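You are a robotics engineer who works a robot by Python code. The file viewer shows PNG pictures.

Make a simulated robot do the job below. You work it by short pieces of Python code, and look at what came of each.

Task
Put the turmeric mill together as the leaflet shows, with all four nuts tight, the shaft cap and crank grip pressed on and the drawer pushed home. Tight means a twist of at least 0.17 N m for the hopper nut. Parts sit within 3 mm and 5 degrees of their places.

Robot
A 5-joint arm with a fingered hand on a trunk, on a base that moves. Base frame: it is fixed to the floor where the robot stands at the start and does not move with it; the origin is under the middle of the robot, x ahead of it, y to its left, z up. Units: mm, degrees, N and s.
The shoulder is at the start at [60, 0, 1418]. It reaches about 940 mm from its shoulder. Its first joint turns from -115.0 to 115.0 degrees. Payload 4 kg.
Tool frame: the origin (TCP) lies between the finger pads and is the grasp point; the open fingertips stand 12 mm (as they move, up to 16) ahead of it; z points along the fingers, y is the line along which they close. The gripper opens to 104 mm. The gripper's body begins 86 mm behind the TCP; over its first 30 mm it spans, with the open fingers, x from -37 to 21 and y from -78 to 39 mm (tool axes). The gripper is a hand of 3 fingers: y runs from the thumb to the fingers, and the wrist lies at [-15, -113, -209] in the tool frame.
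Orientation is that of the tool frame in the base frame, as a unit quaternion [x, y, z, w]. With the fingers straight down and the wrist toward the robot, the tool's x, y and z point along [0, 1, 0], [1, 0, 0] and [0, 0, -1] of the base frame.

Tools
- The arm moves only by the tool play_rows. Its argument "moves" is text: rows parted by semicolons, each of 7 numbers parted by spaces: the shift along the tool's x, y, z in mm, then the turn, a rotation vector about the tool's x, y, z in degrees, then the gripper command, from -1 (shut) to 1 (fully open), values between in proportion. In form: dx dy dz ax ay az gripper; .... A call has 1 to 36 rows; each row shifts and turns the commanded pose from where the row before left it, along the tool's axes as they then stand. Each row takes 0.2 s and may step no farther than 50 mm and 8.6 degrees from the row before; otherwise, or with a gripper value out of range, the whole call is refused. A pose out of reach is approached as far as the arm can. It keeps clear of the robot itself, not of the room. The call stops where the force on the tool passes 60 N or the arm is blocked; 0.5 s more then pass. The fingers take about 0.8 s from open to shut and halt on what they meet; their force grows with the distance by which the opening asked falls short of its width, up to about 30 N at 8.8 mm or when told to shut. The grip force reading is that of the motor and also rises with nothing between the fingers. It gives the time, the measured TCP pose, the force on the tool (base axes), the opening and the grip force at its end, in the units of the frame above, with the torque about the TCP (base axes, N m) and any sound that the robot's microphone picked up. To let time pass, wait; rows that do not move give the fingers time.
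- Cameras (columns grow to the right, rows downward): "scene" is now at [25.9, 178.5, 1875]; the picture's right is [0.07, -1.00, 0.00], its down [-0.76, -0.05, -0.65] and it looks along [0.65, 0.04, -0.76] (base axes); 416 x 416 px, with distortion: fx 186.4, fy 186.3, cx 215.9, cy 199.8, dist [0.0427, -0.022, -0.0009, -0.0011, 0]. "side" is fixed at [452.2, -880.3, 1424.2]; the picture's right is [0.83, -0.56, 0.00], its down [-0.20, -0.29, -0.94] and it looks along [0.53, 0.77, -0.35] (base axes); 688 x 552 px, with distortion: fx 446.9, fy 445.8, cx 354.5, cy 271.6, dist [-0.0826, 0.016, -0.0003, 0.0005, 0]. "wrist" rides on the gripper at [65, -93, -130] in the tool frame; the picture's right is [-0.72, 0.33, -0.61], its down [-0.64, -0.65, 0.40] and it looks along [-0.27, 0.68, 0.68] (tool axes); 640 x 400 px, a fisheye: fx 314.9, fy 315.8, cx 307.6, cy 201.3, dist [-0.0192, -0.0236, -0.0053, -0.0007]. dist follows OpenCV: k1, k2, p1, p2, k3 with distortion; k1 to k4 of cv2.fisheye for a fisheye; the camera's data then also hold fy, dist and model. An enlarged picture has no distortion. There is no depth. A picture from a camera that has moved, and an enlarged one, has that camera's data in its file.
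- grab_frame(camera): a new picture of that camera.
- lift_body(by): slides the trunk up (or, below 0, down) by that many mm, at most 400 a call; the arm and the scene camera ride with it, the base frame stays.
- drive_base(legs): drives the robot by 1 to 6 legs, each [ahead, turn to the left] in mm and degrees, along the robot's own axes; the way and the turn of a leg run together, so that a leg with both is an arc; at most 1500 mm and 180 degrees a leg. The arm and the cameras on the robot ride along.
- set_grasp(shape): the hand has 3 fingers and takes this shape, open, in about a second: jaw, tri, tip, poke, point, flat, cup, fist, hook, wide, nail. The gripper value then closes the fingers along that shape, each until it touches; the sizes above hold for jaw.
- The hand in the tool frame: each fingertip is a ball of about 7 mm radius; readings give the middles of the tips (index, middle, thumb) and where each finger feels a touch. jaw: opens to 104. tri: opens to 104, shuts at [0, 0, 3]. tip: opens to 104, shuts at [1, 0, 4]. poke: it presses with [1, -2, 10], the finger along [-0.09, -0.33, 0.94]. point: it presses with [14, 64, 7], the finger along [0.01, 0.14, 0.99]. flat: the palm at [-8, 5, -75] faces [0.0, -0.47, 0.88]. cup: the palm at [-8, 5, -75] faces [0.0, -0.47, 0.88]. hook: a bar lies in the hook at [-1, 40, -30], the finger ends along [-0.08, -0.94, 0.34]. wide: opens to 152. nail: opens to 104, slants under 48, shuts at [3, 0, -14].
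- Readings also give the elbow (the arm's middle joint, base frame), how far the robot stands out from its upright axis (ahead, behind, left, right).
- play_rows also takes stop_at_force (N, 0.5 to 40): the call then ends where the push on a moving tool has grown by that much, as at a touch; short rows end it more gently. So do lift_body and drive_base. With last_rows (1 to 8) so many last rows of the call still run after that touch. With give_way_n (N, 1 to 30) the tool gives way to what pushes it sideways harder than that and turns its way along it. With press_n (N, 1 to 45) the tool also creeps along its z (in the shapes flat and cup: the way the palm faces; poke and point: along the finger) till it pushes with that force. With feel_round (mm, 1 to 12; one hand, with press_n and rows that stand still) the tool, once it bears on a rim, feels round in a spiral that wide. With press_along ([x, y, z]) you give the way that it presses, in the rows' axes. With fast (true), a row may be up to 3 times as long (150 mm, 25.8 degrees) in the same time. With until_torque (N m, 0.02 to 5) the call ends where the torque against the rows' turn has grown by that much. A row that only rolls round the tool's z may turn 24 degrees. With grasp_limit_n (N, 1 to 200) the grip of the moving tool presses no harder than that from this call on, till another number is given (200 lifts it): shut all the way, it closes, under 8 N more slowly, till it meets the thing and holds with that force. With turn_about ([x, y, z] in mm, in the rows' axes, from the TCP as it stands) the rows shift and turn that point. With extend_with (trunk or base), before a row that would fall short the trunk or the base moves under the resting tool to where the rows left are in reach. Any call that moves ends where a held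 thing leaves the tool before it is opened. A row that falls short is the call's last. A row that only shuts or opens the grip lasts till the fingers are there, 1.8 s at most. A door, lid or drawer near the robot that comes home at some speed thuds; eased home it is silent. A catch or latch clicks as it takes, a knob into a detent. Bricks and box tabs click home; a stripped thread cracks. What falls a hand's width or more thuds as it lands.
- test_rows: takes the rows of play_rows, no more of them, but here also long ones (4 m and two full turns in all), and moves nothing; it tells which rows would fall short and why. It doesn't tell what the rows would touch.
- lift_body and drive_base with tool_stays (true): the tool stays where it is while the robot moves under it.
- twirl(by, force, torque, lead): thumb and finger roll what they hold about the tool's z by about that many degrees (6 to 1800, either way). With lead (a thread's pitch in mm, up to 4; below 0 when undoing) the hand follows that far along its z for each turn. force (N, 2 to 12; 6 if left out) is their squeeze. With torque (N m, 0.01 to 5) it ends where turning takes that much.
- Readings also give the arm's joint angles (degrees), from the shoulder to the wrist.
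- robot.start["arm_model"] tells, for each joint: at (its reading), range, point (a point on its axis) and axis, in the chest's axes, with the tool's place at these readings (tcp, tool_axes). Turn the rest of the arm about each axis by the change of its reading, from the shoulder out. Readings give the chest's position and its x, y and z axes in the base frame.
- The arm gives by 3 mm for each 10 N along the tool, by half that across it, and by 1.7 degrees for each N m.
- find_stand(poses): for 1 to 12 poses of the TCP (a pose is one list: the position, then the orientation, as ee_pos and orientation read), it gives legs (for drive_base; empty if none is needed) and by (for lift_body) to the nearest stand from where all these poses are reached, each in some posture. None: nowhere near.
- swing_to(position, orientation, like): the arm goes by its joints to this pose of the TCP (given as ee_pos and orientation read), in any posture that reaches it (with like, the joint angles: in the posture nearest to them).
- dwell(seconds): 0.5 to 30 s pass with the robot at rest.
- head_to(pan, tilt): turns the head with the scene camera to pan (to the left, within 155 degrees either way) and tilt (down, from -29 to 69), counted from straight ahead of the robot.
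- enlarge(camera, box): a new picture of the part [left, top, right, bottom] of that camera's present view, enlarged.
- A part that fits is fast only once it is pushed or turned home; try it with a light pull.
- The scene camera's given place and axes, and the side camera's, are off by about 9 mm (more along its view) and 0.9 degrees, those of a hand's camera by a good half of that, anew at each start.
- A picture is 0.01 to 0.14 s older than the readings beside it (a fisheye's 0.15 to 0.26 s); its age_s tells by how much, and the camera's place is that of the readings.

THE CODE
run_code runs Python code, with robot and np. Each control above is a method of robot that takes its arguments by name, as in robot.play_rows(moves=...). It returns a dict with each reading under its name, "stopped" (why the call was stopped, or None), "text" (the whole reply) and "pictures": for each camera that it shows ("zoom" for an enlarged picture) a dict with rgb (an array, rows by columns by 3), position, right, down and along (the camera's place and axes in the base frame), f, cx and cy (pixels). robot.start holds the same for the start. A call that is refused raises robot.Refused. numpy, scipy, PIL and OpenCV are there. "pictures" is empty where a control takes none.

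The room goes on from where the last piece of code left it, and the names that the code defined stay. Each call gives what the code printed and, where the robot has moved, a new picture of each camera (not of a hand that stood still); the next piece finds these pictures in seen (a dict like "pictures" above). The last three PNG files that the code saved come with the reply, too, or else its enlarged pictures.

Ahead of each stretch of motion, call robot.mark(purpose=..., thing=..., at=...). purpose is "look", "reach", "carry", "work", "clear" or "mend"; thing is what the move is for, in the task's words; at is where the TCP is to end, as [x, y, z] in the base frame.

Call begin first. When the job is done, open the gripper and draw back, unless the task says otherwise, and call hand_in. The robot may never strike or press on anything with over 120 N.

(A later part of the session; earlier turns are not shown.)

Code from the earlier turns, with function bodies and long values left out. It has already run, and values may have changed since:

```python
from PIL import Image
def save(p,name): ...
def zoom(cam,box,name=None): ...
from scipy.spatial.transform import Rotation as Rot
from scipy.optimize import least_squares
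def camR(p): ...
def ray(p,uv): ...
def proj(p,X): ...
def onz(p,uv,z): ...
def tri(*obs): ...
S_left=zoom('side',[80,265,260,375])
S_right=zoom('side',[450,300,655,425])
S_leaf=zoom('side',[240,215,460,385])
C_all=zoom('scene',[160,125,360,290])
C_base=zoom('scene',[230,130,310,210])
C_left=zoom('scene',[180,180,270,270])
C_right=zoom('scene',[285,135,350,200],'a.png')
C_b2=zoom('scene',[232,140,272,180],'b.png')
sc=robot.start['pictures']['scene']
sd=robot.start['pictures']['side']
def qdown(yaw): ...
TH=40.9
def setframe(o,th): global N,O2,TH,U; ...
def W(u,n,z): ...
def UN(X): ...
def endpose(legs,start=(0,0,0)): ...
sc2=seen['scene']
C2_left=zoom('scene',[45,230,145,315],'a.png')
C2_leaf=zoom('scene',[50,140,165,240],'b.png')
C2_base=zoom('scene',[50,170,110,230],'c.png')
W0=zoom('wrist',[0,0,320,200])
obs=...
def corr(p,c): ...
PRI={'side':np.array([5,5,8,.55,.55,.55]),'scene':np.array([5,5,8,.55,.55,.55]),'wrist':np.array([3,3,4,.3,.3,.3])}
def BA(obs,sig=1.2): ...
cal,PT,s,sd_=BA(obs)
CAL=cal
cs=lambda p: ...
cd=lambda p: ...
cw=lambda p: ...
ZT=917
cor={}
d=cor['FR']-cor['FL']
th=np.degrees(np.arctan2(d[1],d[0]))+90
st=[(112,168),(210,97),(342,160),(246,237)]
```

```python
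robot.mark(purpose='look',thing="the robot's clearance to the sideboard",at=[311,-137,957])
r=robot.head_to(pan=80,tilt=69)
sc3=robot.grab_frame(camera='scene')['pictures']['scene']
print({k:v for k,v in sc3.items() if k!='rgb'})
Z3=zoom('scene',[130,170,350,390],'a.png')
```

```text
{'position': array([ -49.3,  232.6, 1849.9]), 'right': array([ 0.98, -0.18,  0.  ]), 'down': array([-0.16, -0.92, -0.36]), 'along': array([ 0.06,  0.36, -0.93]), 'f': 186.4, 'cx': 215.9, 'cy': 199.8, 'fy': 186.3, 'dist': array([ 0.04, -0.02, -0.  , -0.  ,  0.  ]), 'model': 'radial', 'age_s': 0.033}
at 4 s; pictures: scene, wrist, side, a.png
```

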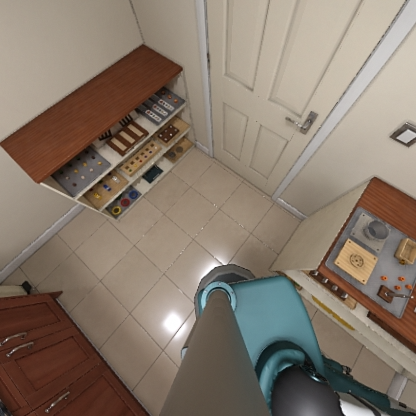

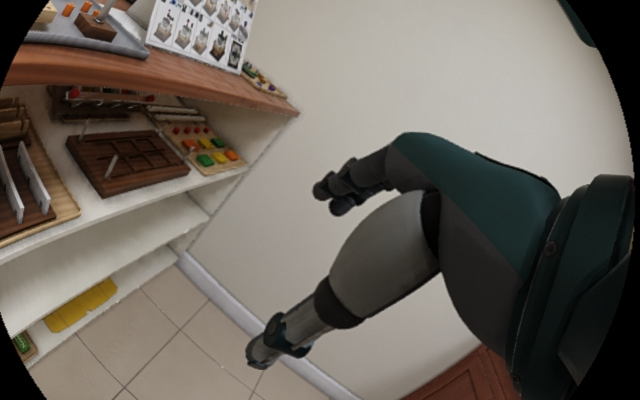

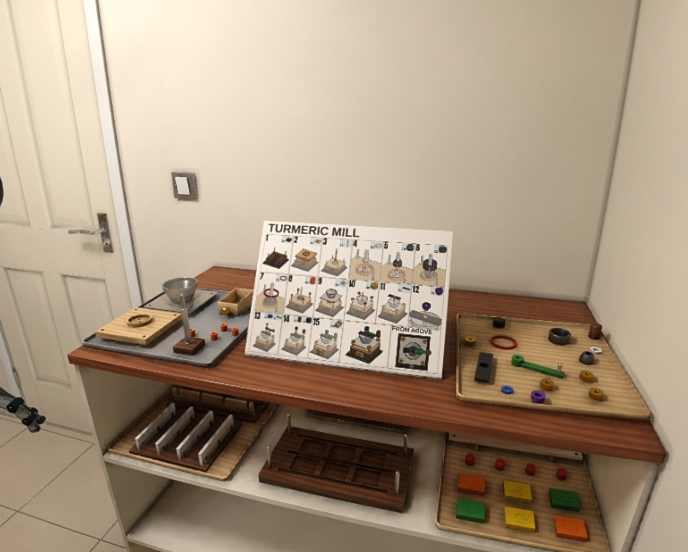

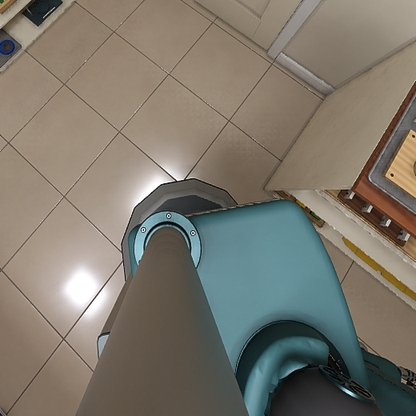

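```python
for uv in [(122,245),(135,207),(160,184),(194,178),(226,190),(237,205),(126,280)]:
    print([ (onz(cs(Z3),uv,z)[:2], round(float(np.linalg.norm(onz(cs(Z3),uv,z)[:2])))) for z in (50,200)])
print(UN(onz(cs(Z3),(264,189),0)))
lib=r'''
WV=np.array([-15.1,-113.4,-209.2]); RA=np.array([0,0.6018,0.7986])
R0=np.array([[0,1,0],[1,0,0],[0,0,-1.]]).T
def Rz(a): return Rot.from_euler('z',a,degrees=True).as_matrix()
def Ry(a): return Rot.from_euler('y',a,degrees=True).as_matrix()
ST={}
def upd(r,show=True):
    ST.update({k:v for k,v in r.items() if k not in('pictures','text')})
    if show: print('t%.0f'%ST['time_s'],'P',np.array(ST['ee_pos']),'UN',UN(ST['ee_pos']),'ypr',ypr(),'F',np.array(ST['wrist_force']),'w',ST['width'],'g',ST['grasp_force'],'stop',r['stopped'])
    return r
def Pn(): return np.array(ST['ee_pos'],float)
def Rn(): return Rot.from_quat(ST['orientation']).as_matrix()
def shoulder():
    c=np.array(ST['chest position'],float); h=np.radians(ST['robot x, y, heading'][2])
    return c+60*np.array([np.cos(h),np.sin(h),0])
def Rloc(pitch,roll): return Ry(-pitch)@R0@Rot.from_rotvec(RA*np.radians(roll)).as_matrix()
def yawof(P,pitch=0,roll=0,S=None):
    S=shoulder() if S is None else S
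    d=np.array(P,float)[:2]-S[:2]; lat=-(Rloc(pitch,roll)@WV)[1]
    return np.degrees(np.arctan2(d[1],d[0])-np.arcsin(lat/np.linalg.norm(d)))
def Rof(P,pitch=0,roll=0,S=None): return Rz(yawof(P,pitch,roll,S))@Rloc(pitch,roll)
def ypr(R=None):
    R=Rn() if R is None else R
    a=R@RA; yaw=np.degrees(np.arctan2(a[1],a[0])); el=np.degrees(np.arcsin(a[2])); pitch=el+np.degrees(np.arctan2(RA[2],RA[1]))
    rv=Rot.from_matrix((Rz(yaw)@Rloc(pitch,0)).T@R).as_rotvec()
    return np.array([yaw,pitch,np.degrees(rv@RA)])
def ik(P,pitch=0,roll=0,S=None):
    S=shoulder() if S is None else S
    w=np.array(P,float)+Rof(P,pitch,roll,S)@WV-S
    r=np.hypot(w[0],w[1]);D=np.hypot(r,w[2]);a,b=341.4,356.6
    c=(D*D-a*a-b*b)/(2*a*b)
    if abs(c)>1: return None,D
    bend=np.arccos(c); up=np.arctan2(w[2],r)+np.arctan2(b*np.sin(bend),a+b*np.cos(bend))
    j2=96.53-12.83-np.degrees(up); j4=np.degrees(bend)+12.3
    j6=(90-j2-j4)-(pitch-53.0)
    j1=-(yawof(P,pitch,roll,S)-ST['robot x, y, heading'][2])
    return np.array([j1,j2,j4,j6]),D
def gcmd(wd): return float(np.clip(wd/104*2-1,-1,1))
def rowsfrom(poses,P0=None,Ra=None):
    P0=Pn() if P0 is None else P0; Ra=Rn() if Ra is None else Ra; out=[]
    for P,R,g in poses:
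        d=Ra.T@(P-P0); a=np.degrees(Rot.from_matrix(Ra.T@R).as_rotvec())
        out.append(' '.join('%.3f'%v for v in [*d,*a,g])); P0,Ra=P,R
    return out
def path(wps,step=40,dang=6.5,rnd=40,ease=True,start=None):
    # wps: [x,y,z,pitch,roll,grip]
    y=ypr(); s0=np.r_[Pn(),y[1],y[2],ST.get('g',1.0)] if start is None else np.array(start,float)
    K=[s0]+[np.array(w,float) for w in wps]; pts=[K[0]]
    for i in range(1,len(K)-1):
        a,b,c=K[i-1],K[i],K[i+1]; la=np.linalg.norm((b-a)[:3])+1e-6; lc=np.linalg.norm((c-b)[:3])+1e-6
        rr=rnd[i-1] if np.ndim(rnd) else rnd
        p=b+(a-b)*min(rr/la,.5); q=b+(c-b)*min(rr/lc,.5)
        pts+=list(np.linspace(pts[-1],p,30)[1:]); t=np.linspace(0,1,15)[1:,None]
        pts+=list((1-t)**2*p+2*t*(1-t)*b+t*t*q)
    pts+=list(np.linspace(pts[-1],K[-1],30)[1:]); pts=np.array(pts)
    Rs=Rot.from_matrix([Rof(p[:3],p[3],p[4]) for p in pts])
    cost=np.maximum(np.linalg.norm(np.diff(pts[:,:3],axis=0),axis=1)/step,np.degrees((Rs[:-1].inv()*Rs[1:]).magnitude())/dang)+1e-9
    s=np.r_[0,np.cumsum(cost)]; L=s[-1]
    if ease and L>1.0:
        n=int(np.ceil(L+1.2)); w=np.ones(n); w[0]=.55; w[-1]=.3
        if n>3: w[-2]=.75
        while L/w.sum()>1.12: w=np.insert(w,1,1.)
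    else: w=np.ones(max(1,int(np.ceil(L))))
    ss=np.cumsum(w)/w.sum()*L
    Q=np.stack([np.interp(ss,s,pts[:,k]) for k in range(6)],1)
    return [(q[:3],Rof(q[:3],q[3],q[4]),q[5]) for q in Q]
def wp(P,g=None,pitch=0,roll=0): return [*P,pitch,roll,ST.get('g',1.0) if g is None else g]
def play(poses,test=False,show=True,**kw):
    rows=rowsfrom(poses)
    if test:
        r=robot.test_rows(moves='; '.join(rows)); print(len(rows),r['text']); return r
    r=robot.play_rows(moves='; '.join(rows),**kw); ST['g']=poses[-1][2]; LAST['r']=r
    return upd(r,show)
LAST={}
'''
open('/workdir/lib1.py','w').write(lib); exec(lib)
upd(r); ST['g']=1.0
print(ik(Pn(),ypr()[1],ypr()[2]), yawof(Pn(),ypr()[1],ypr()[2]))
S=shoulder()
def pol(r,yaw,z): 
    S=shoulder(); return np.array([S[0]+r*np.cos(np.radians(yaw)),S[1]+r*np.sin(np.radians(yaw)),z])
ps=path([wp(pol(340,-25,1060),pitch=15),wp(pol(400,10,1250)),wp(pol(400,45,1280))],rnd=100)
play(ps,test=True)
for p in ps: print(UN(p[0]),ik(p[0],*ypr(p[1])[1:]))
```

```text
[(array([-289.71,   57.92]), 295), (array([-269.4 ,   72.74]), 279)]
[(array([-209.7 ,  204.25]), 293), (array([-196.07,  206.84]), 285)]
[(array([-78.05, 284.15]), 295), (array([-75.43, 280.06]), 290)]
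[(array([ 86.65, 283.38]), 296), (array([ 75.5 , 279.36]), 289)]
[(array([224.58, 205.37]), 304), (array([201.9 , 207.86]), 290)]
[(array([259.74, 133.11]), 292), (array([234.12, 141.65]), 274)]
[(array([-289.84,  -79.9 ]), 301), (array([-269.52,  -53.56]), 275)]
[ 2.62 19.94  0.  ]
t4 P [ 310.9 -137.   956.6] UN [ 172.27 -264.94  956.6 ] ypr [-32.2   28.25   3.21] F [ 0.8 -0.3 -0.2] w 103.6 g 0.0 stop None
(array([  32.31,   96.42,  133.55, -115.22]), np.float64(342.6626066449802)) -32.105441835100464
18 would fall short: row 3, 4, 5, 6, 7, 8, 9, 10, 11, 12, 13, 14, 15, 16, 17 (row 3: joint 3 at its end (1 is at the shoulder); short by 11.0 mm and 1.0 degrees; another posture of the arm reaches the last pose; with extend_with the robot looks for a place from which the rows are in reach)
fingertips at the last pose, as now bent (base frame): [[381.0, 327.0, 1275.0], [393.0, 315.0, 1274.0], [299.0, 243.0, 1276.0]]
[ 179.92 -257.99  974.94] (array([  31.38,   90.43,  137.51, -110.85]), np.float64(321.4500043485527))
[ 193.82 -245.36 1008.29] (array([  29.83,   78.65,  143.58, -100.86]), np.float64(288.24589949024084))
[ 201.69 -228.47 1041.48] (array([ 27.39,  66.6 , 148.23, -89.51]), np.float64(262.23375068705883))
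[ 199.76 -206.09 1072.35] (array([ 23.65,  55.62, 151.61, -78.7 ]), np.float64(243.11203261102435))
[ 191.48 -181.19 1100.16] (array([ 19.22,  45.78, 153.82, -68.52]), np.float64(230.4800204321913))
[ 179.39 -155.21 1125.51] (array([ 14.45,  36.92, 154.98, -58.73]), np.float64(223.80887846356038))
[ 165.99 -128.93 1149.9 ] (array([  9.67,  28.71, 155.03, -48.64]), np.float64(223.50152758525266))
[ 152.59 -102.65 1174.29] (array([  5.07,  21.29, 153.87, -38.14]), np.float64(230.17280860506062))
[ 138.34  -76.58 1198.4 ] (array([  0.62,  15.18, 151.68, -27.95]), np.float64(242.69200963668786))
[ 118.85  -52.12 1220.33] (array([ -4.06,  10.57, 149.38, -19.39]), np.float64(255.74676831024445))
[  93.    -30.72 1238.57] (array([ -9.1 ,   7.18, 147.55, -12.9 ]), np.float64(266.0580903143656))
[  61.65  -13.56 1252.04] (array([-14.45,   4.71, 146.48,  -8.56]), np.float64(272.06042888084204))
[  26.57   -1.01 1260.56] (array([-20.02,   2.99, 146.18,  -6.19]), np.float64(273.78606977214287))
[ -10.25    8.14 1265.55] (array([-25.7 ,   1.9 , 146.19,  -5.1 ]), np.float64(273.70820605410063))
[ -47.18   17.04 1270.29] (array([-31.39,   1.38, 145.6 ,  -3.98]), np.float64(276.9947415150521))
[ -84.1    25.95 1275.03] (array([-36.98,   1.42, 144.35,  -2.78]), np.float64(283.94617213575697))
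[-111.79   32.62 1278.58] (array([-41.05,   1.82, 143.  ,  -1.82]), np.float64(291.45039833937005))
[-122.87   35.29 1280.  ] (array([-42.64,   2.07, 142.36,  -1.43]), np.float64(294.97537104801813))
at 4 s; pictures: scene, wrist, side
```

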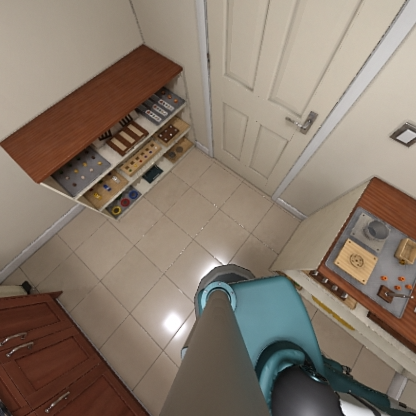

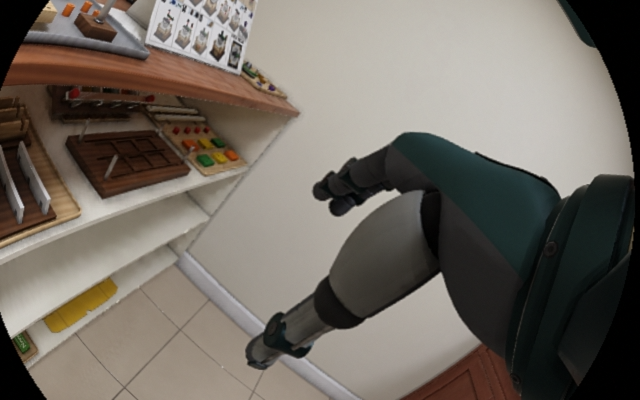

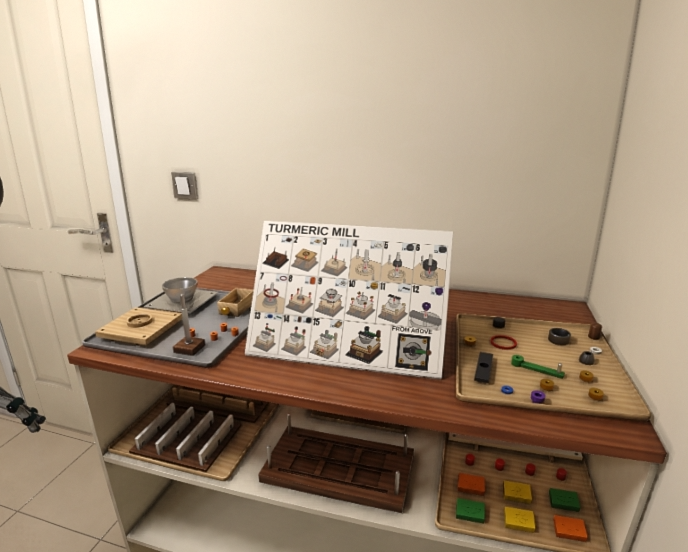

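```python
def basepose():
    c=ST['chest position']; return np.array([c[0],c[1],ST['robot x, y, heading'][2]])
def legs_to(u,n,hrel):
    # turn in place, then one arc
    x,y,h=basepose(); T=W(u,n,0); b=np.degrees(np.arctan2(T[1]-y,T[0]-x)); h1=hrel+TH; c=np.hypot(T[0]-x,T[1]-y)
    half=h1-b; h0=b-half; L=c*(np.radians(half)/np.sin(np.radians(half)) if abs(half)>1e-3 else 1)
    return [[0,float(h0-h)],[float(L),float(2*half)]]
legs=legs_to(54,-365,-90); print(legs,endpose(legs,basepose()))
robot.mark(purpose='reach',thing='deck plate',at=list(W(99,138,957)))
r=upd(robot.drive_base(legs=legs)); print(r['text'])
r=upd(robot.head_to(pan=62,tilt=55)); print(UN([*basepose()[:2],0]),basepose()[2]-TH,UN(shoulder()))
```

```text
[[0, -22.800796819013474], [195.42595674975158, -26.3425271763237]] (np.float64(157.76581043142573), np.float64(-113.53509314026326), np.float64(-48.943323995337174))
t8 P [ 259.3 -437.8  955.6] UN [ 365.2  -501.42  955.6 ] ypr [-81.12  28.18   3.12] F [-0.1 -0.1  0.3] w 103.6 g 0.0 stop None
time_s: 7.5
ee_pos: [259.3, -437.8, 955.6]
orientation: [0.968, 0.058, 0.04, 0.241]
wrist_force: [-0.1, -0.1, 0.3]
torque: [0.0, 0.03, 0.03]
width: 103.6
grasp_force: 0.0
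shape: jaw
fingertips: [[5.5, 58.7, 3.0], [-11.6, 59.0, 3.9], [0.1, -58.7, 2.6]]
joint angles: [32.2, 96.5, 0.0, 133.4, 0.0, -115.2, 3.1]
elbow: [248.5, -486.4, 1341.6]
trunk travel left (down, up): [-931.0, 59.0]
robot x, y, heading: [152.0, -114.4, -49.1]
stands out: [427.0, 286.0, 326.0, 326.0]
chest position: [158.1, -114.3, 1418.4]
chest axes: [[0.656, -0.7548, -0.0009], [0.7548, 0.656, 0.0002], [0.0004, -0.0008, 1.0]]
head pan, tilt: [79.9, 68.7]
t9 P [ 258.1 -437.8  955.2] UN [ 364.42 -502.32  955.2 ] ypr [-81.13  28.29   3.11] F [-0.4  0.   0.6] w 103.6 g 0.1 stop None
[  55.36 -364.15    0.  ] -90.15667600466283 [ 115.36 -364.31 1417.3 ]
at 9 s; pictures: scene, wrist, side
```

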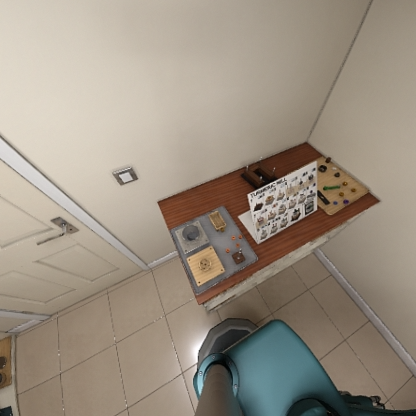

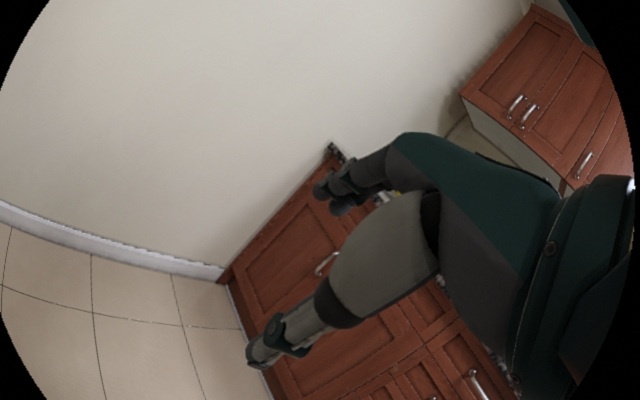

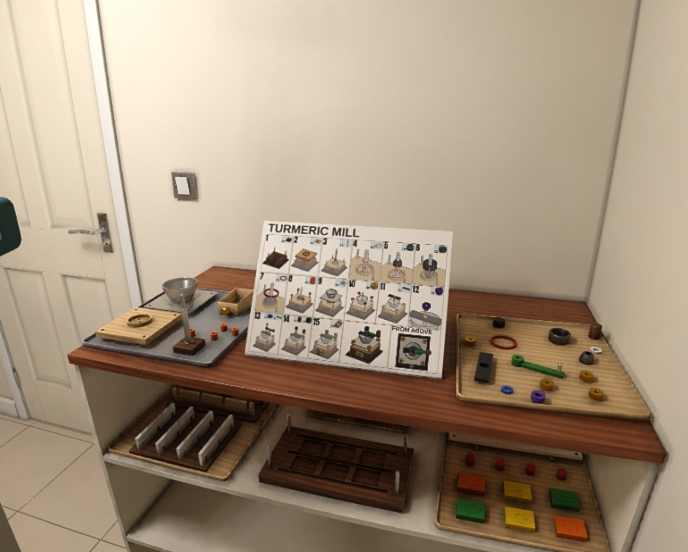

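```python
def heading():
    a=np.array(ST['chest axes'])[0]; return np.degrees(np.arctan2(a[1],a[0]))
def shoulder():
    return np.array(ST['chest position'],float)+60*np.array(ST['chest axes'])[0]
def basepose():
    c=ST['chest position']; return np.array([c[0],c[1],heading()])
C4_plate=zoom('scene',[175,232,240,297],'a.png')
C4_hop=zoom('scene',[170,200,235,265],'b.png')
C4_base=zoom('scene',[230,150,295,215],'c.png')
print({k:v for k,v in C4_base.items() if k!='rgb'})
```

```text
{'position': array([ 326.9,   62.9, 1866.5]), 'right': array([ 0.22, -0.97,  0.  ]), 'down': array([-0.8 , -0.18, -0.57]), 'along': array([ 0.56,  0.13, -0.82]), 'f': 1196.4, 'cx': -89.6, 'cy': 318.6, 'age_s': 0.042}
at 9 s; pictures: a.png, b.png, c.png
```

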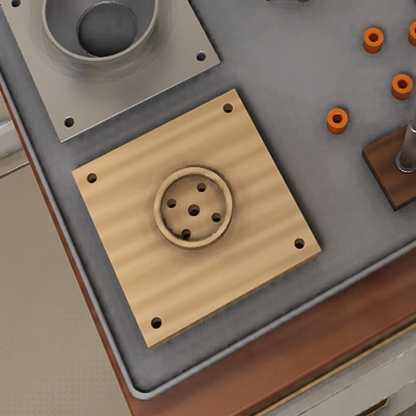

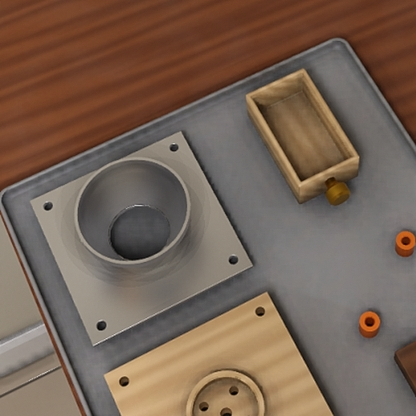

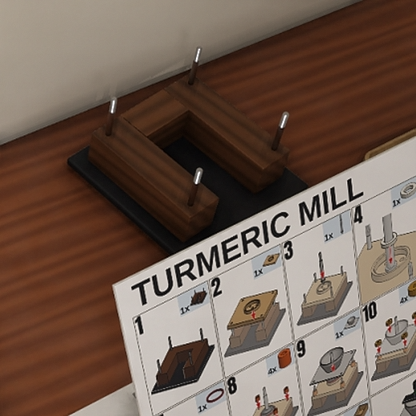

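```python
obs['pNL'].append(('scene',C4_plate,(156,323))); obs['pNR'].append(('scene',C4_plate,(300,243.5))); obs['pFR'].append(('scene',C4_plate,(228,107.5))); obs['pFL'].append(('scene',C4_plate,(92,178)))
obs['hopNL'].append(('scene',C4_hop,(101.5,325.5))); obs['sp1'].append(('scene',C4_plate,(403,82))); obs['sp2'].append(('scene',C4_plate,(373.5,37)))
obs['knob'].append(('scene',C4_hop,(339,194))); obs['lTL'].append(('scene',C4_base,(112,285)))
obs['sBL']=[('scene',C_b2,(112,168)),('scene',C2_base,(34,205)),('scene',C4_base,(114,99))]
obs['sBR']=[('scene',C_b2,(210,97)),('scene',C2_base,(66,110)),('scene',C4_base,(199,48))]
obs['sFR']=[('scene',C_b2,(342,160)),('scene',C2_base,(203,85)),('scene',C4_base,(286,114))]
obs['sFL']=[('scene',C_b2,(246,237)),('scene',C2_base,(178,177)),('scene',C4_base,(199,170))]
cal,PT,s,sd_=BA(obs); CAL=cal
print(cal,np.sqrt(np.mean(s.fun[18:]**2)))
for n in PT: print(n,UN(PT[n]))
zp=PT['pNL'][2]
print('plate corners',UN(onz(cs(C4_plate),[(72,172),(235,88),(322,252),(148,347)],zp)))
print('centre hole',UN(onz(cs(C4_plate),(194,210),zp)))
print('collar',UN(onz(cs(C4_plate),[(153.5,206),(232.5,206),(193,166),(193,247)],zp+8)))
print('hop holes',UN(onz(cs(C4_hop),[(101.5,325.5),(234,259.5),(174,147.5),(48,206)],PT['hopNL'][2])))
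for z in (1013,1018): 
    P=UN(onz(cs(C4_base),[(114,99),(199,48),(286,114),(199,170)],z)); print(P,np.linalg.norm(P-np.roll(P,1,0),axis=1))
zoom('side',[90,300,190,360],'a.png'); zoom('side',[150,270,260,335],'b.png')
```

```text
{'side': array([ 0.27,  0.28, -4.86,  0.28,  0.44, -0.01]), 'scene': array([ 4.07, -2.66,  9.02, -0.42, -1.09, -0.05]), 'wrist': array([-1.45, -0.52, -6.61,  0.03,  0.08,  0.04])} 0.4799527371064143
pNL [ 40.01  77.47 946.1 ]
pNR [156.63  77.84 946.4 ]
pFR [155.96 194.53 945.48]
pFL [ 39.46 193.95 945.7 ]
shaft [ 260.04   94.97 1052.4 ]
sp1 [290.54 150.18 936.9 ]
sp2 [290.13 195.23 936.62]
sp3 [326.81 182.71 936.98]
hopNL [ 41.   246.71 935.04]
knob [258.84 256.38 940.28]
lTL [ 384.    260.9  1180.69]
lTR [ 805.37  274.63 1181.21]
lBR [811.44 124.62 918.9 ]
lBL [388.52 110.09 919.61]
purple [988.76  86.94 934.24]
blue [936.67 110.25 923.61]
nut1 [1011.98  137.17  932.02]
nut2 [1094.4   185.16  932.  ]
nut3 [1099.89  126.25  931.14]
washer [1143.47  313.81  921.96]
sBL [ 592.57  542.77 1013.35]
sBR [ 703.23  558.84 1017.93]
sFR [ 722.65  444.16 1019.02]
sFL [ 607.49  423.98 1019.35]
plate corners [[ 27.72 204.91 946.1 ]
 [168.02 206.37 946.1 ]
 [168.27  64.86 946.1 ]
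 [ 28.31  65.51 946.1 ]]
centre hole [ 98.05 135.85 946.1 ]
collar [[ 72.06 150.3  954.1 ]
 [124.19 122.94 954.1 ]
 [111.02 163.5  954.1 ]
 [ 85.42 110.07 954.1 ]]
hop holes [[ 40.6  246.33 935.04]
 [157.6  246.99 935.04]
 [156.23 363.44 935.04]
 [ 39.74 362.88 935.04]]
[[ 592.61  543.21 1013.  ]
 [ 707.19  562.85 1013.  ]
 [ 727.63  447.56 1013.  ]
 [ 612.07  428.05 1013.  ]] [116.79 116.26 117.08 117.2 ]
[[ 589.34  539.31 1018.  ]
 [ 703.25  558.84 1018.  ]
 [ 723.57  444.23 1018.  ]
 [ 608.69  424.83 1018.  ]] [116.1  115.57 116.39 116.51]
at 9 s; pictures: a.png, b.png
```

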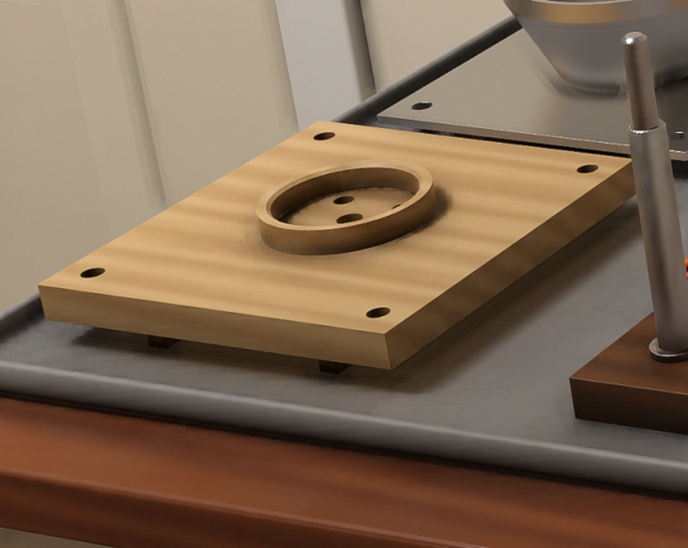

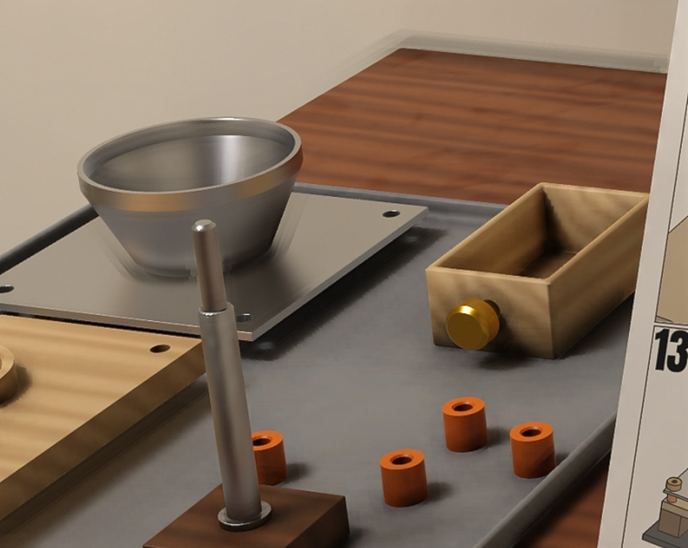

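```python
def polr(r,yrel,z): return pol(r,yrel+TH,z)
def chk(ps,every=1):
    for p in ps[::every]+[ps[-1]]:
        j,D=ik(p[0],*ypr(p[1])[1:]); print(UN(p[0]),j,round(D))
PLATE=W(98,136,946)
ps=path([wp(polr(370,-95,1030),pitch=12,g=1),wp(polr(420,-55,1130),g=.8),wp(polr(470,-15,1140),g=.6),wp(PLATE+[0,0,100],g=gcmd(80))],rnd=120,step=45,dang=7.2)
chk(ps,2); play(ps,test=True)
```

```text
[ 377.16 -491.03  963.18] [  29.     93.16  135.49 -112.21] 332
[ 427.13 -446.56  994.53] [ 17.48  78.   141.2  -95.93] 301
[ 465.2  -385.42 1029.08] [  5.82  62.55 144.19 -76.85] 285
[ 475.11 -306.89 1062.58] [ -6.83  50.44 145.8  -61.37] 276
[ 468.28 -225.11 1092.65] [-19.39  40.98 145.21 -47.67] 279
[ 446.65 -144.44 1117.36] [-31.54  34.52 142.62 -35.75] 294
[ 401.49  -71.31 1131.23] [-43.71  31.68 140.52 -29.37] 305
[ 340.25   -9.16 1135.36] [-55.75  31.39 138.68 -27.07] 315
[ 275.47   49.36 1134.17] [-67.04  33.02 134.42 -24.44] 338
[ 205.19   96.55 1114.11] [-77.28  38.28 128.71 -23.99] 368
[ 134.65  123.81 1070.79] [-86.12  46.89 122.58 -26.48] 399
[  98.  136. 1046.] [-90.42  51.69 118.46 -27.16] 419
[  98.  136. 1046.] [-90.42  51.69 118.46 -27.16] 419
23 every row is in reach
fingertips at the last pose, as now bent (base frame): [[605.0, 225.0, 1044.0], [617.0, 213.0, 1043.0], [521.0, 143.0, 1045.0]]
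at 9 s; pictures: scene, wrist, side
```

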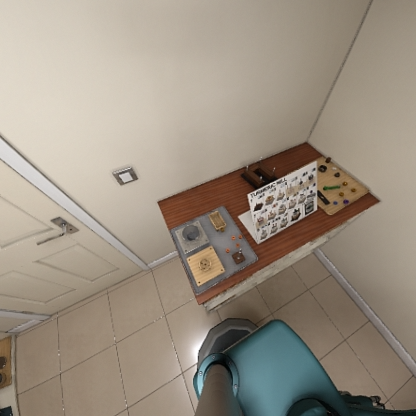

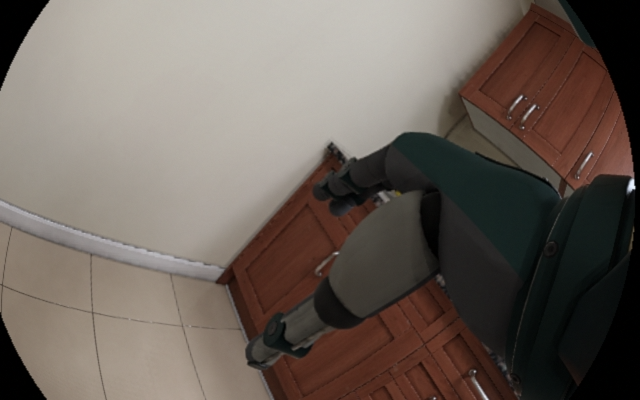

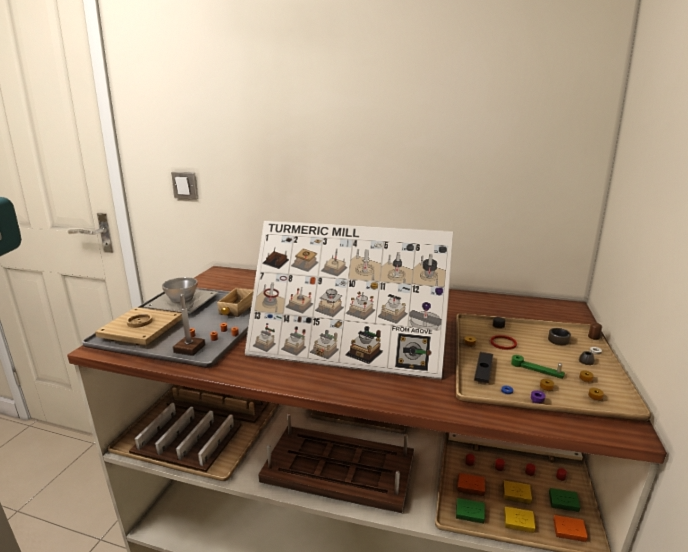

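```python
robot.mark(purpose='reach',thing='deck plate',at=list(PLATE+[0,0,15]))
r=play(ps); print(r['text']); print(ps[-1][0],ypr(ps[-1][1]))
```

```text
t14 P [ 564.7  182.3 1046.5] UN [  98.2   136.16 1046.5 ] ypr [41.11 -0.04  0.17] F [-0.7  0.  -0.2] w 84.6 g 0.1 stop None
time_s: 13.7
ee_pos: [564.7, 182.3, 1046.5]
orientation: [0.415, 0.91, 0.0, -0.001]
wrist_force: [-0.7, 0.0, -0.2]
torque: [-0.01, -0.03, -0.02]
width: 84.6
grasp_force: 0.1
shape: jaw
fingertips: [[5.3, 49.1, 5.9], [-11.0, 46.0, 3.9], [0.5, -45.2, 3.9]]
joint angles: [-90.1, 51.7, 0.0, 118.4, 0.0, -27.2, 0.1]
elbow: [417.7, 31.2, 1598.6]
joints allow a turn about the tool's z of: [0.0, 0.0]
trunk travel left (down, up): [-931.0, 59.0]
robot x, y, heading: [152.0, -114.4, -49.1]
stands out: [286.0, 286.0, 574.0, 326.0]
chest position: [159.5, -113.8, 1417.3]
chest axes: [[0.6559, -0.7548, 0.0], [0.7548, 0.6559, -0.0002], [0.0002, 0.0001, 1.0]]
head pan, tilt: [61.9, 55.1]
[ 564.45  182.35 1046.  ] [41.32  0.   -0.  ]
at 14 s; pictures: scene, wrist, side
```

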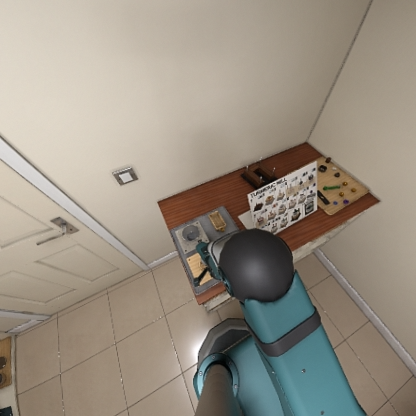

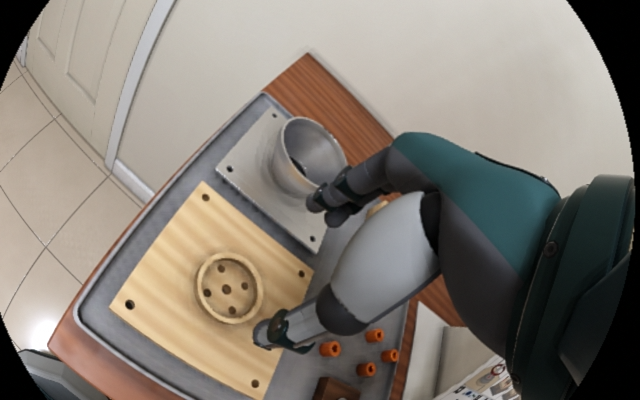

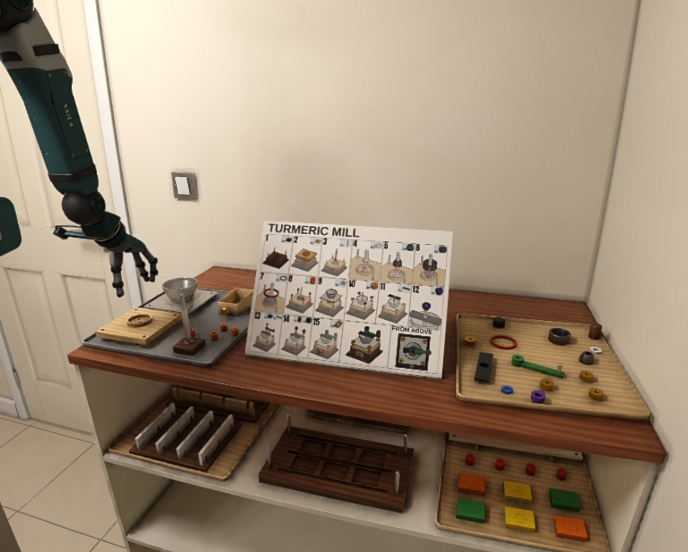

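```python
S_arm=zoom('side',[0,90,220,330],'a.png')
W1=zoom('wrist',[100,170,330,400],'b.png'); T1=(Pn(),Rn())
S_tip=zoom('side',[85,230,185,310],'c.png')
print(Pn(),Rn(),W1['position'],camR(W1), Rn().T@(W1['position']-Pn()), Rn().T@camR(W1))
print(Rn().T@camR(seen['wrist']), seen['wrist']['position'])
```

```text
[ 564.7  182.3 1046.5] [[-0.66  0.76 -0.  ]
 [ 0.76  0.66  0.  ]
 [ 0.   -0.   -1.  ]] [ 453.1  169.8 1174.9] [[ 0.72 -0.07  0.69]
 [-0.33 -0.91  0.25]
 [ 0.61 -0.4  -0.68]] [  63.97  -92.57 -128.21] [[-0.72 -0.64 -0.27]
 [ 0.33 -0.65  0.68]
 [-0.61  0.4   0.68]]
[[-0.72 -0.64 -0.27]
 [ 0.33 -0.65  0.68]
 [-0.61  0.4   0.68]] [ 453.1  169.8 1174.9]
at 14 s; pictures: a.png, b.png, c.png
```

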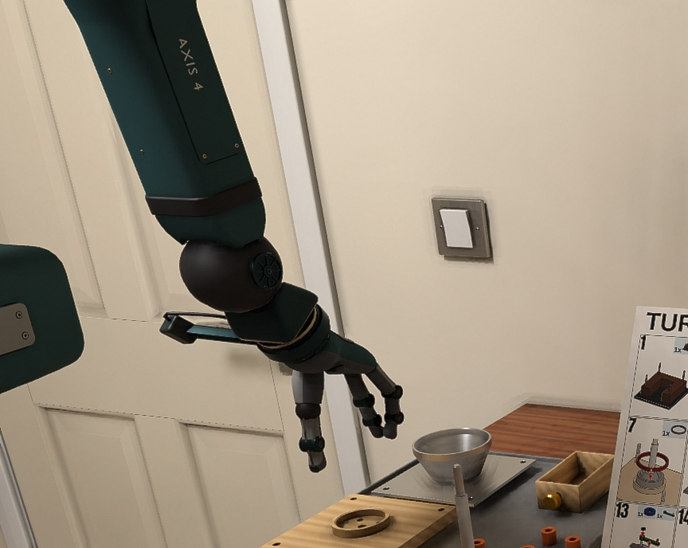

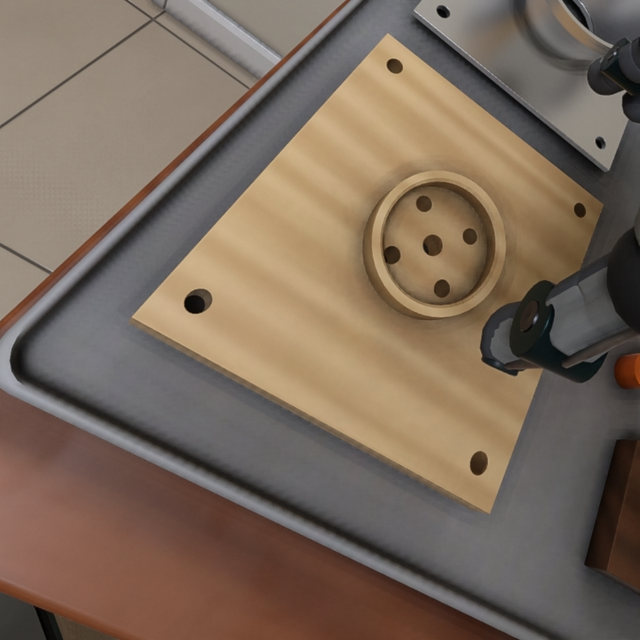

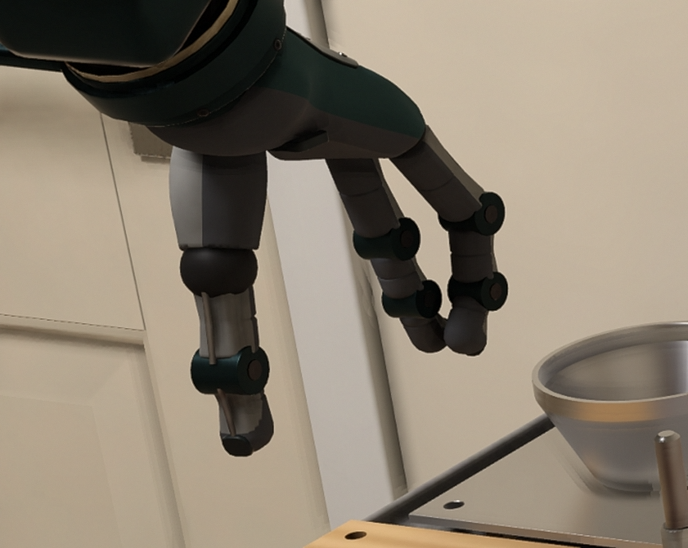

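```python
lib2=r'''
from scipy.ndimage import map_coordinates, gaussian_filter
from PIL import ImageDraw
def circ(C,r,a=None,ax=None):
    a=np.radians(np.arange(0,360,5) if a is None else np.array(a,float))
    e1,e2=(U,N) if ax is None else ax
    return np.array(C,float)+r*(np.cos(a)[:,None]*e1+np.sin(a)[:,None]*e2)
def edges(p,uv,nrm,srch,pol=0,sig=1.0,ch=None):
    img=np.asarray(p['rgb'],float)
    if ch is not None: img=(img@np.array(ch,float))[...,None]
    img=gaussian_filter(img,(sig,sig,0))
    t=np.arange(-srch,srch+.01,.25); Q=uv[:,None,:]+t[None,:,None]*nrm[:,None,:]
    V=np.stack([map_coordinates(img[...,c],[Q[...,1]-PXO,Q[...,0]-PXO],order=1,mode='nearest') for c in range(img.shape[2])],-1)
    G=np.gradient(V,axis=1)*4; G=gaussian_filter(G,(0,2,0))
    g=np.linalg.norm(G,axis=2)/np.sqrt(img.shape[2]) if pol==0 else pol*G.mean(2)
    k=g.argmax(1); w=g[np.arange(len(k)),k]; ok=(k>0)&(k<len(t)-1)
    H,Wd=img.shape[:2]; ok&=(uv[:,0]>2)&(uv[:,0]<Wd-2)&(uv[:,1]>2)&(uv[:,1]<H-2)
    return uv+t[k][:,None]*nrm,w*ok
PXO=0.0
def fitcirc(p,C,r,a=None,srch=(8,4,2.5),pol=0,free='xyr',ch=None,sig=1.0,wmin=1.5):
    x=np.r_[C,r].astype(float); idx=['xyzr'.index(c) for c in free]
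    a=np.arange(0,360,5.) if a is None else np.array(a,float)
    for s in srch:
        uv=proj(p,circ(x[:3],x[3],a)); tg=proj(p,circ(x[:3],x[3],a+.5))-uv; tg/=np.linalg.norm(tg,axis=1)[:,None]
        nr=np.c_[tg[:,1],-tg[:,0]]; out=proj(p,circ(x[:3],x[3]*1.01,a))-uv; nr*=np.sign((nr*out).sum(1))[:,None]
        E,w=edges(p,uv,nr,s,pol,sig,ch); ok=w>wmin
        def res(v):
            y=x.copy(); y[idx]=v
            return (((proj(p,circ(y[:3],y[3],a))-E)*nr).sum(1))[ok]
        so=least_squares(res,x[idx],loss='cauchy',f_scale=.7,x_scale=1.0,diff_step=None); x[idx]=so.x
    return x,float(np.median(np.abs(so.fun))),int(ok.sum())
def draw(p,items,name,box=None,scale=1):
    im=Image.fromarray(np.asarray(p['rgb']).astype(np.uint8)); o=np.zeros(2)
    if box is not None: im=im.crop(box); o=np.array(box[:2],float)
    im=im.resize((int(im.width*scale),int(im.height*scale)),Image.BICUBIC); d=ImageDraw.Draw(im)
    cols=['red','lime','cyan','yellow','magenta','white']
    for i,X in enumerate(items):
        X=np.atleast_2d(X); uv=proj(p,X) if X.shape[1]==3 else X
        for q in (uv-o+.5-PXO)*scale:
            if len(X)>8: d.rectangle([q[0]-.5,q[1]-.5,q[0]+.5,q[1]+.5],fill=cols[i%6])
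            else: d.line([q[0]-5,q[1],q[0]+5,q[1]],fill=cols[i%6]); d.line([q[0],q[1]-5,q[0],q[1]+5],fill=cols[i%6])
    im.save(name)
def aim(cam,X,half):
    p=corr(robot.grab_frame(camera=cam)['pictures'][cam],CAL[cam]); c=proj(p,X); H,Wd=p['rgb'].shape[:2]
    hx=half*(1.25 if cam=='side' else 1)
    b=[max(0,c[0]-hx),max(0,c[1]-half),min(Wd,c[0]+hx),min(H,c[1]+half)]
    return zoom(cam,b)
'''
open('/workdir/lib2.py','w').write(lib2); exec(lib2)
with np.printoptions(precision=5): print(seen['wrist']['right'],seen['wrist']['down'],seen['wrist']['along'],W1['f'],W1['cx'],W1['cy'])
q=cw(W1); H1={}
for n,uv in [('pNL',(198,301)),('pFL',(394,66)),('pFR',(580,210)),('pNR',(479,463)),('pC',(432,245))]:
    x,e,k=fitcirc(q,onz(q,uv,946),3.8,pol=1,srch=(4,3,2)); H1[n]=proj(q,x[:3]); print(n,UN(x[:3]),x[3],e,k,H1[n])
x,e,k=fitcirc(q,W(98,136,956),29.5,srch=(12,4,2),a=np.arange(-20,110,3)); print(UN(x[:3]),x[3],e,k)
draw(q,[circ(x[:3],x[3])]+[circ(onz(q,H1[n],946),3.8,np.arange(0,360,20)) for n in H1],'a.png',scale=1.5)
for n in ('pNL','pFL','pFR','pNR'): obs[n].append(('wrist',W1,H1[n]))
obs['hopNL'].append(('wrist',W1,(442,11)))
cal,PT,s,sd_=BA(obs); print(cal,np.sqrt(np.mean(s.fun[18:]**2)),sd_[:18])
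for n in ('pNL','pFL','pFR','pNR'): print(n,UN(PT[n]))
ft=Pn()+np.array(ST['fingertips'])@Rn().T
draw(corr(S_tip,cal['side']),[ft]+[circ(f,7,ax=(S_tip['right'],S_tip['down'])) for f in ft],'b.png')
```

```text
[ 0.7186 -0.3288  0.6129] [-0.072  -0.9117 -0.4046] [ 0.6917  0.2466 -0.6788] 584.0 590.8 72.6
pNL [ 37.61  78.49 946.  ] 3.7373533515869575 0.01590291218621209 72 [197.92 300.64]
pFL [ 36.27 193.45 946.  ] 3.676369378593097 0.0 72 [394.38  65.66]
pFR [151.34 194.76 946.  ] 3.637637933502814 0.003116192948743897 72 [579.46 209.73]
pNR [152.9   79.73 946.  ] 3.702508838230104 0.004392680042014747 72 [478.47 462.6 ]
pC [ 94.52 136.65 946.  ] 4.301101497455505 0.003894667773069807 72 [432.33 244.82]
[ 94.46 136.62 956.  ] 28.848349541109613 0.023014570190351306 44
{'side': array([-0.8 ,  0.24, -3.89,  0.26,  0.42, -0.02]), 'scene': array([ 3.41, -0.99,  9.59, -0.39, -1.05, -0.04]), 'wrist': array([ 0.47,  1.41, -9.18, -0.01,  0.15, -0.  ])} 0.5127252573221514 [3.58 3.73 3.36 0.22 0.18 0.12 1.47 2.63 2.47 0.11 0.07 0.08 1.7  1.63 1.86 0.14 0.18 0.14]
pNL [ 39.79  76.52 946.32]
pFL [ 38.82 193.03 945.58]
pFR [155.18 193.94 945.54]
pNR [156.    77.46 946.5 ]
at 14 s; pictures: a.png, b.png
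```

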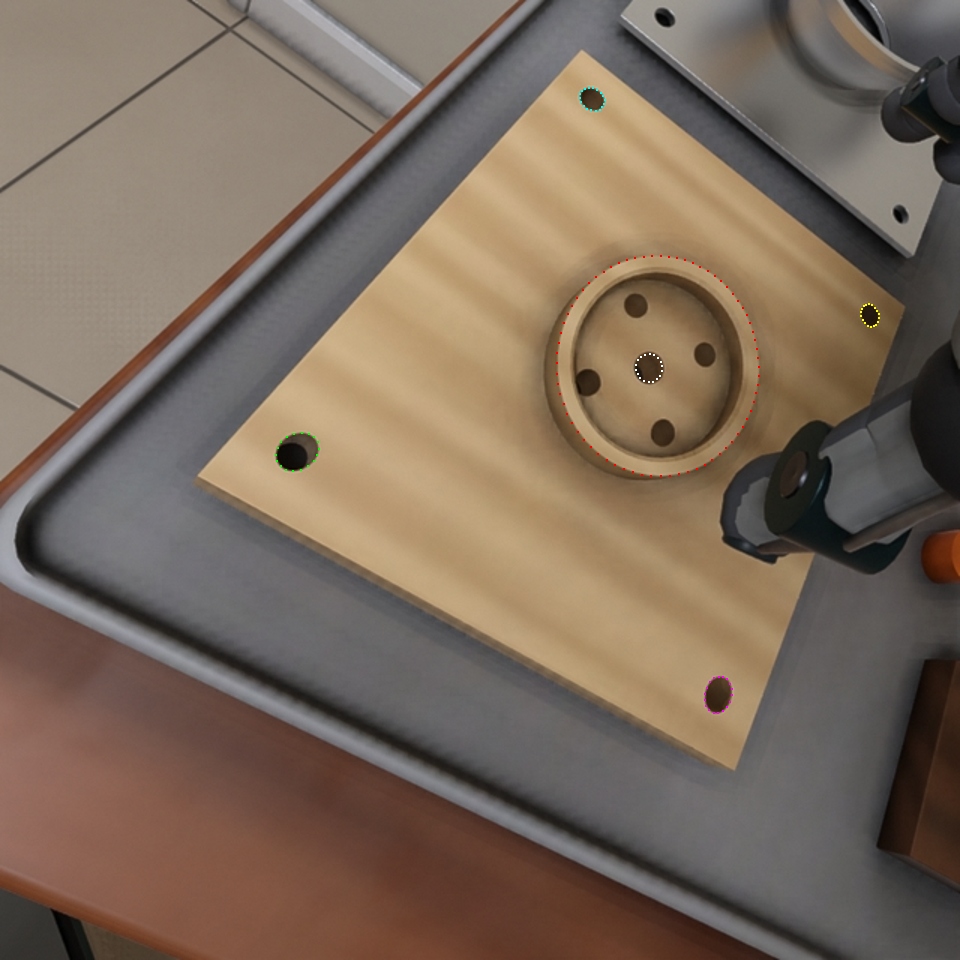

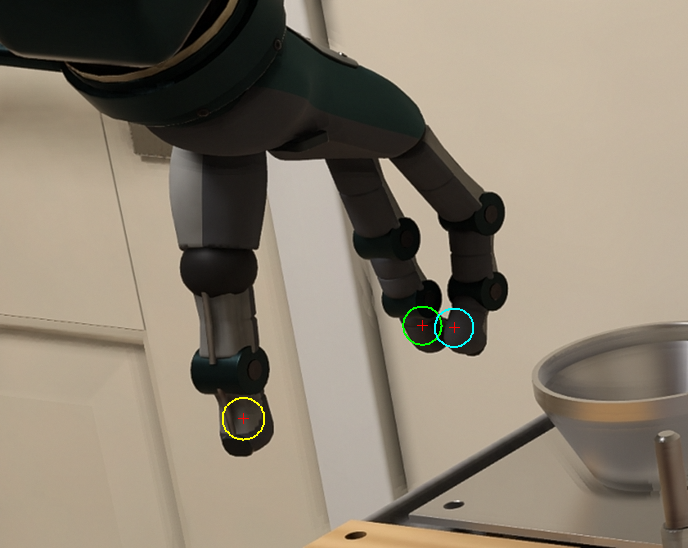

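```python
def edges(p,uv,nrm,srch,pol=0,sig=1.0,ch=None):
    img=np.asarray(p['rgb'],float)
    if ch is not None: img=(img@np.array(ch,float))[...,None]
    img=gaussian_filter(img,(sig,sig,0))
    t=np.arange(-srch,srch+.01,.25); Q=uv[:,None,:]+t[None,:,None]*nrm[:,None,:]
    V=np.stack([map_coordinates(img[...,c],[Q[...,1]-PXO,Q[...,0]-PXO],order=1,mode='nearest') for c in range(img.shape[2])],-1)
    G=np.gradient(V,axis=1)*4; G=gaussian_filter(G,(0,2,0))
    g=np.linalg.norm(G,axis=2)/np.sqrt(img.shape[2]) if pol==0 else pol*G.mean(2)
    k=g.argmax(1); i=np.arange(len(k)); w=g[i,k]; ok=(k>0)&(k<len(t)-1); kk=np.clip(k,1,len(t)-2)
    a,b,c=g[i,kk-1],g[i,kk],g[i,kk+1]; dt=np.clip(.5*(a-c)/np.minimum(a-2*b+c,-1e-9),-.5,.5)*.25
    H,Wd=img.shape[:2]; ok&=(uv[:,0]>2)&(uv[:,0]<Wd-2)&(uv[:,1]>2)&(uv[:,1]<H-2)
    return uv+(t[k]+dt)[:,None]*nrm,w*ok
def line(P,n,g=None,pitch=0,roll=0,P0=None):
    P0=Pn() if P0 is None else P0; g=ST['g'] if g is None else g
    return [(P0+(np.array(P)-P0)*k/n,Rof(P0+(np.array(P)-P0)*k/n,pitch,roll),g) for k in range(1,n+1)]
def campose(p,c=np.array([65,-93,-130.])): return p['position']-Rn()@c
play(path([wp(W(95.5,135,970))],step=30))
W2=zoom('wrist',[110,90,390,370],'a.png'); T2=(Pn(),Rn()); print('cam in tool',Rn().T@(W2['position']-Pn()))
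r=play(line(W(95.5,135,950),10),stop_at_force=3); print(r['text'])
W3=zoom('wrist',[110,90,390,370],'b.png'); T3=(Pn(),Rn()); print('cam in tool',Rn().T@(W3['position']-Pn()))
S_tip2=zoom('side',[90,275,190,355],'c.png')
```

```text
t15 P [562.8 183.5 970.5] UN [ 96.05 135.51 970.5 ] ypr [41.54  0.11  0.08] F [ 0.1  0.1 -0.2] w 78.3 g 0.1 stop None
cam in tool [  65.87  -93.92 -129.32]
t17 P [564.  183.6 961.4] UN [ 96.76 136.48 961.4 ] ypr [41.57  0.1  -0.35] F [0.4 0.5 0.5] w 79.9 g 0.0 stop stopped in row 7: the force on the tool changed by as much as was asked; the commanded pose now lies on the row's line, as far along as the tool got
time_s: 16.8
ee_pos: [564.0, 183.6, 961.4]
orientation: [0.408, 0.913, 0.0, 0.002]
wrist_force: [0.4, 0.5, 0.5]
torque: [0.03, 0.01, -0.03]
width: 79.9
grasp_force: 0.0
shape: jaw
fingertips: [[6.4, 46.8, 4.3], [-11.1, 46.5, 5.1], [0.2, -47.8, 3.4]]
touch: [-, [-8.4, 47.8, 12.0], -]
joint angles: [-90.5, 66.0, 0.0, 110.2, 0.0, -33.3, -0.4]
elbow: [438.8, 59.3, 1527.2]
joints allow a turn about the tool's z of: [0.0, 0.0]
trunk travel left (down, up): [-931.0, 59.0]
robot x, y, heading: [152.0, -114.4, -49.1]
stands out: [286.0, 286.0, 574.0, 326.0]
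chest position: [159.3, -113.8, 1417.3]
chest axes: [[0.6559, -0.7548, 0.0], [0.7548, 0.6559, -0.0001], [0.0001, 0.0001, 1.0]]
head pan, tilt: [61.9, 55.1]
stopped in row 7: the force on the tool changed by as much as was asked; the commanded pose now lies on the row's line, as far along as the tool got
cam in tool [  67.12  -94.31 -129.1 ]
at 17 s; pictures: scene, wrist, side, a.png, b.png, c.png
```

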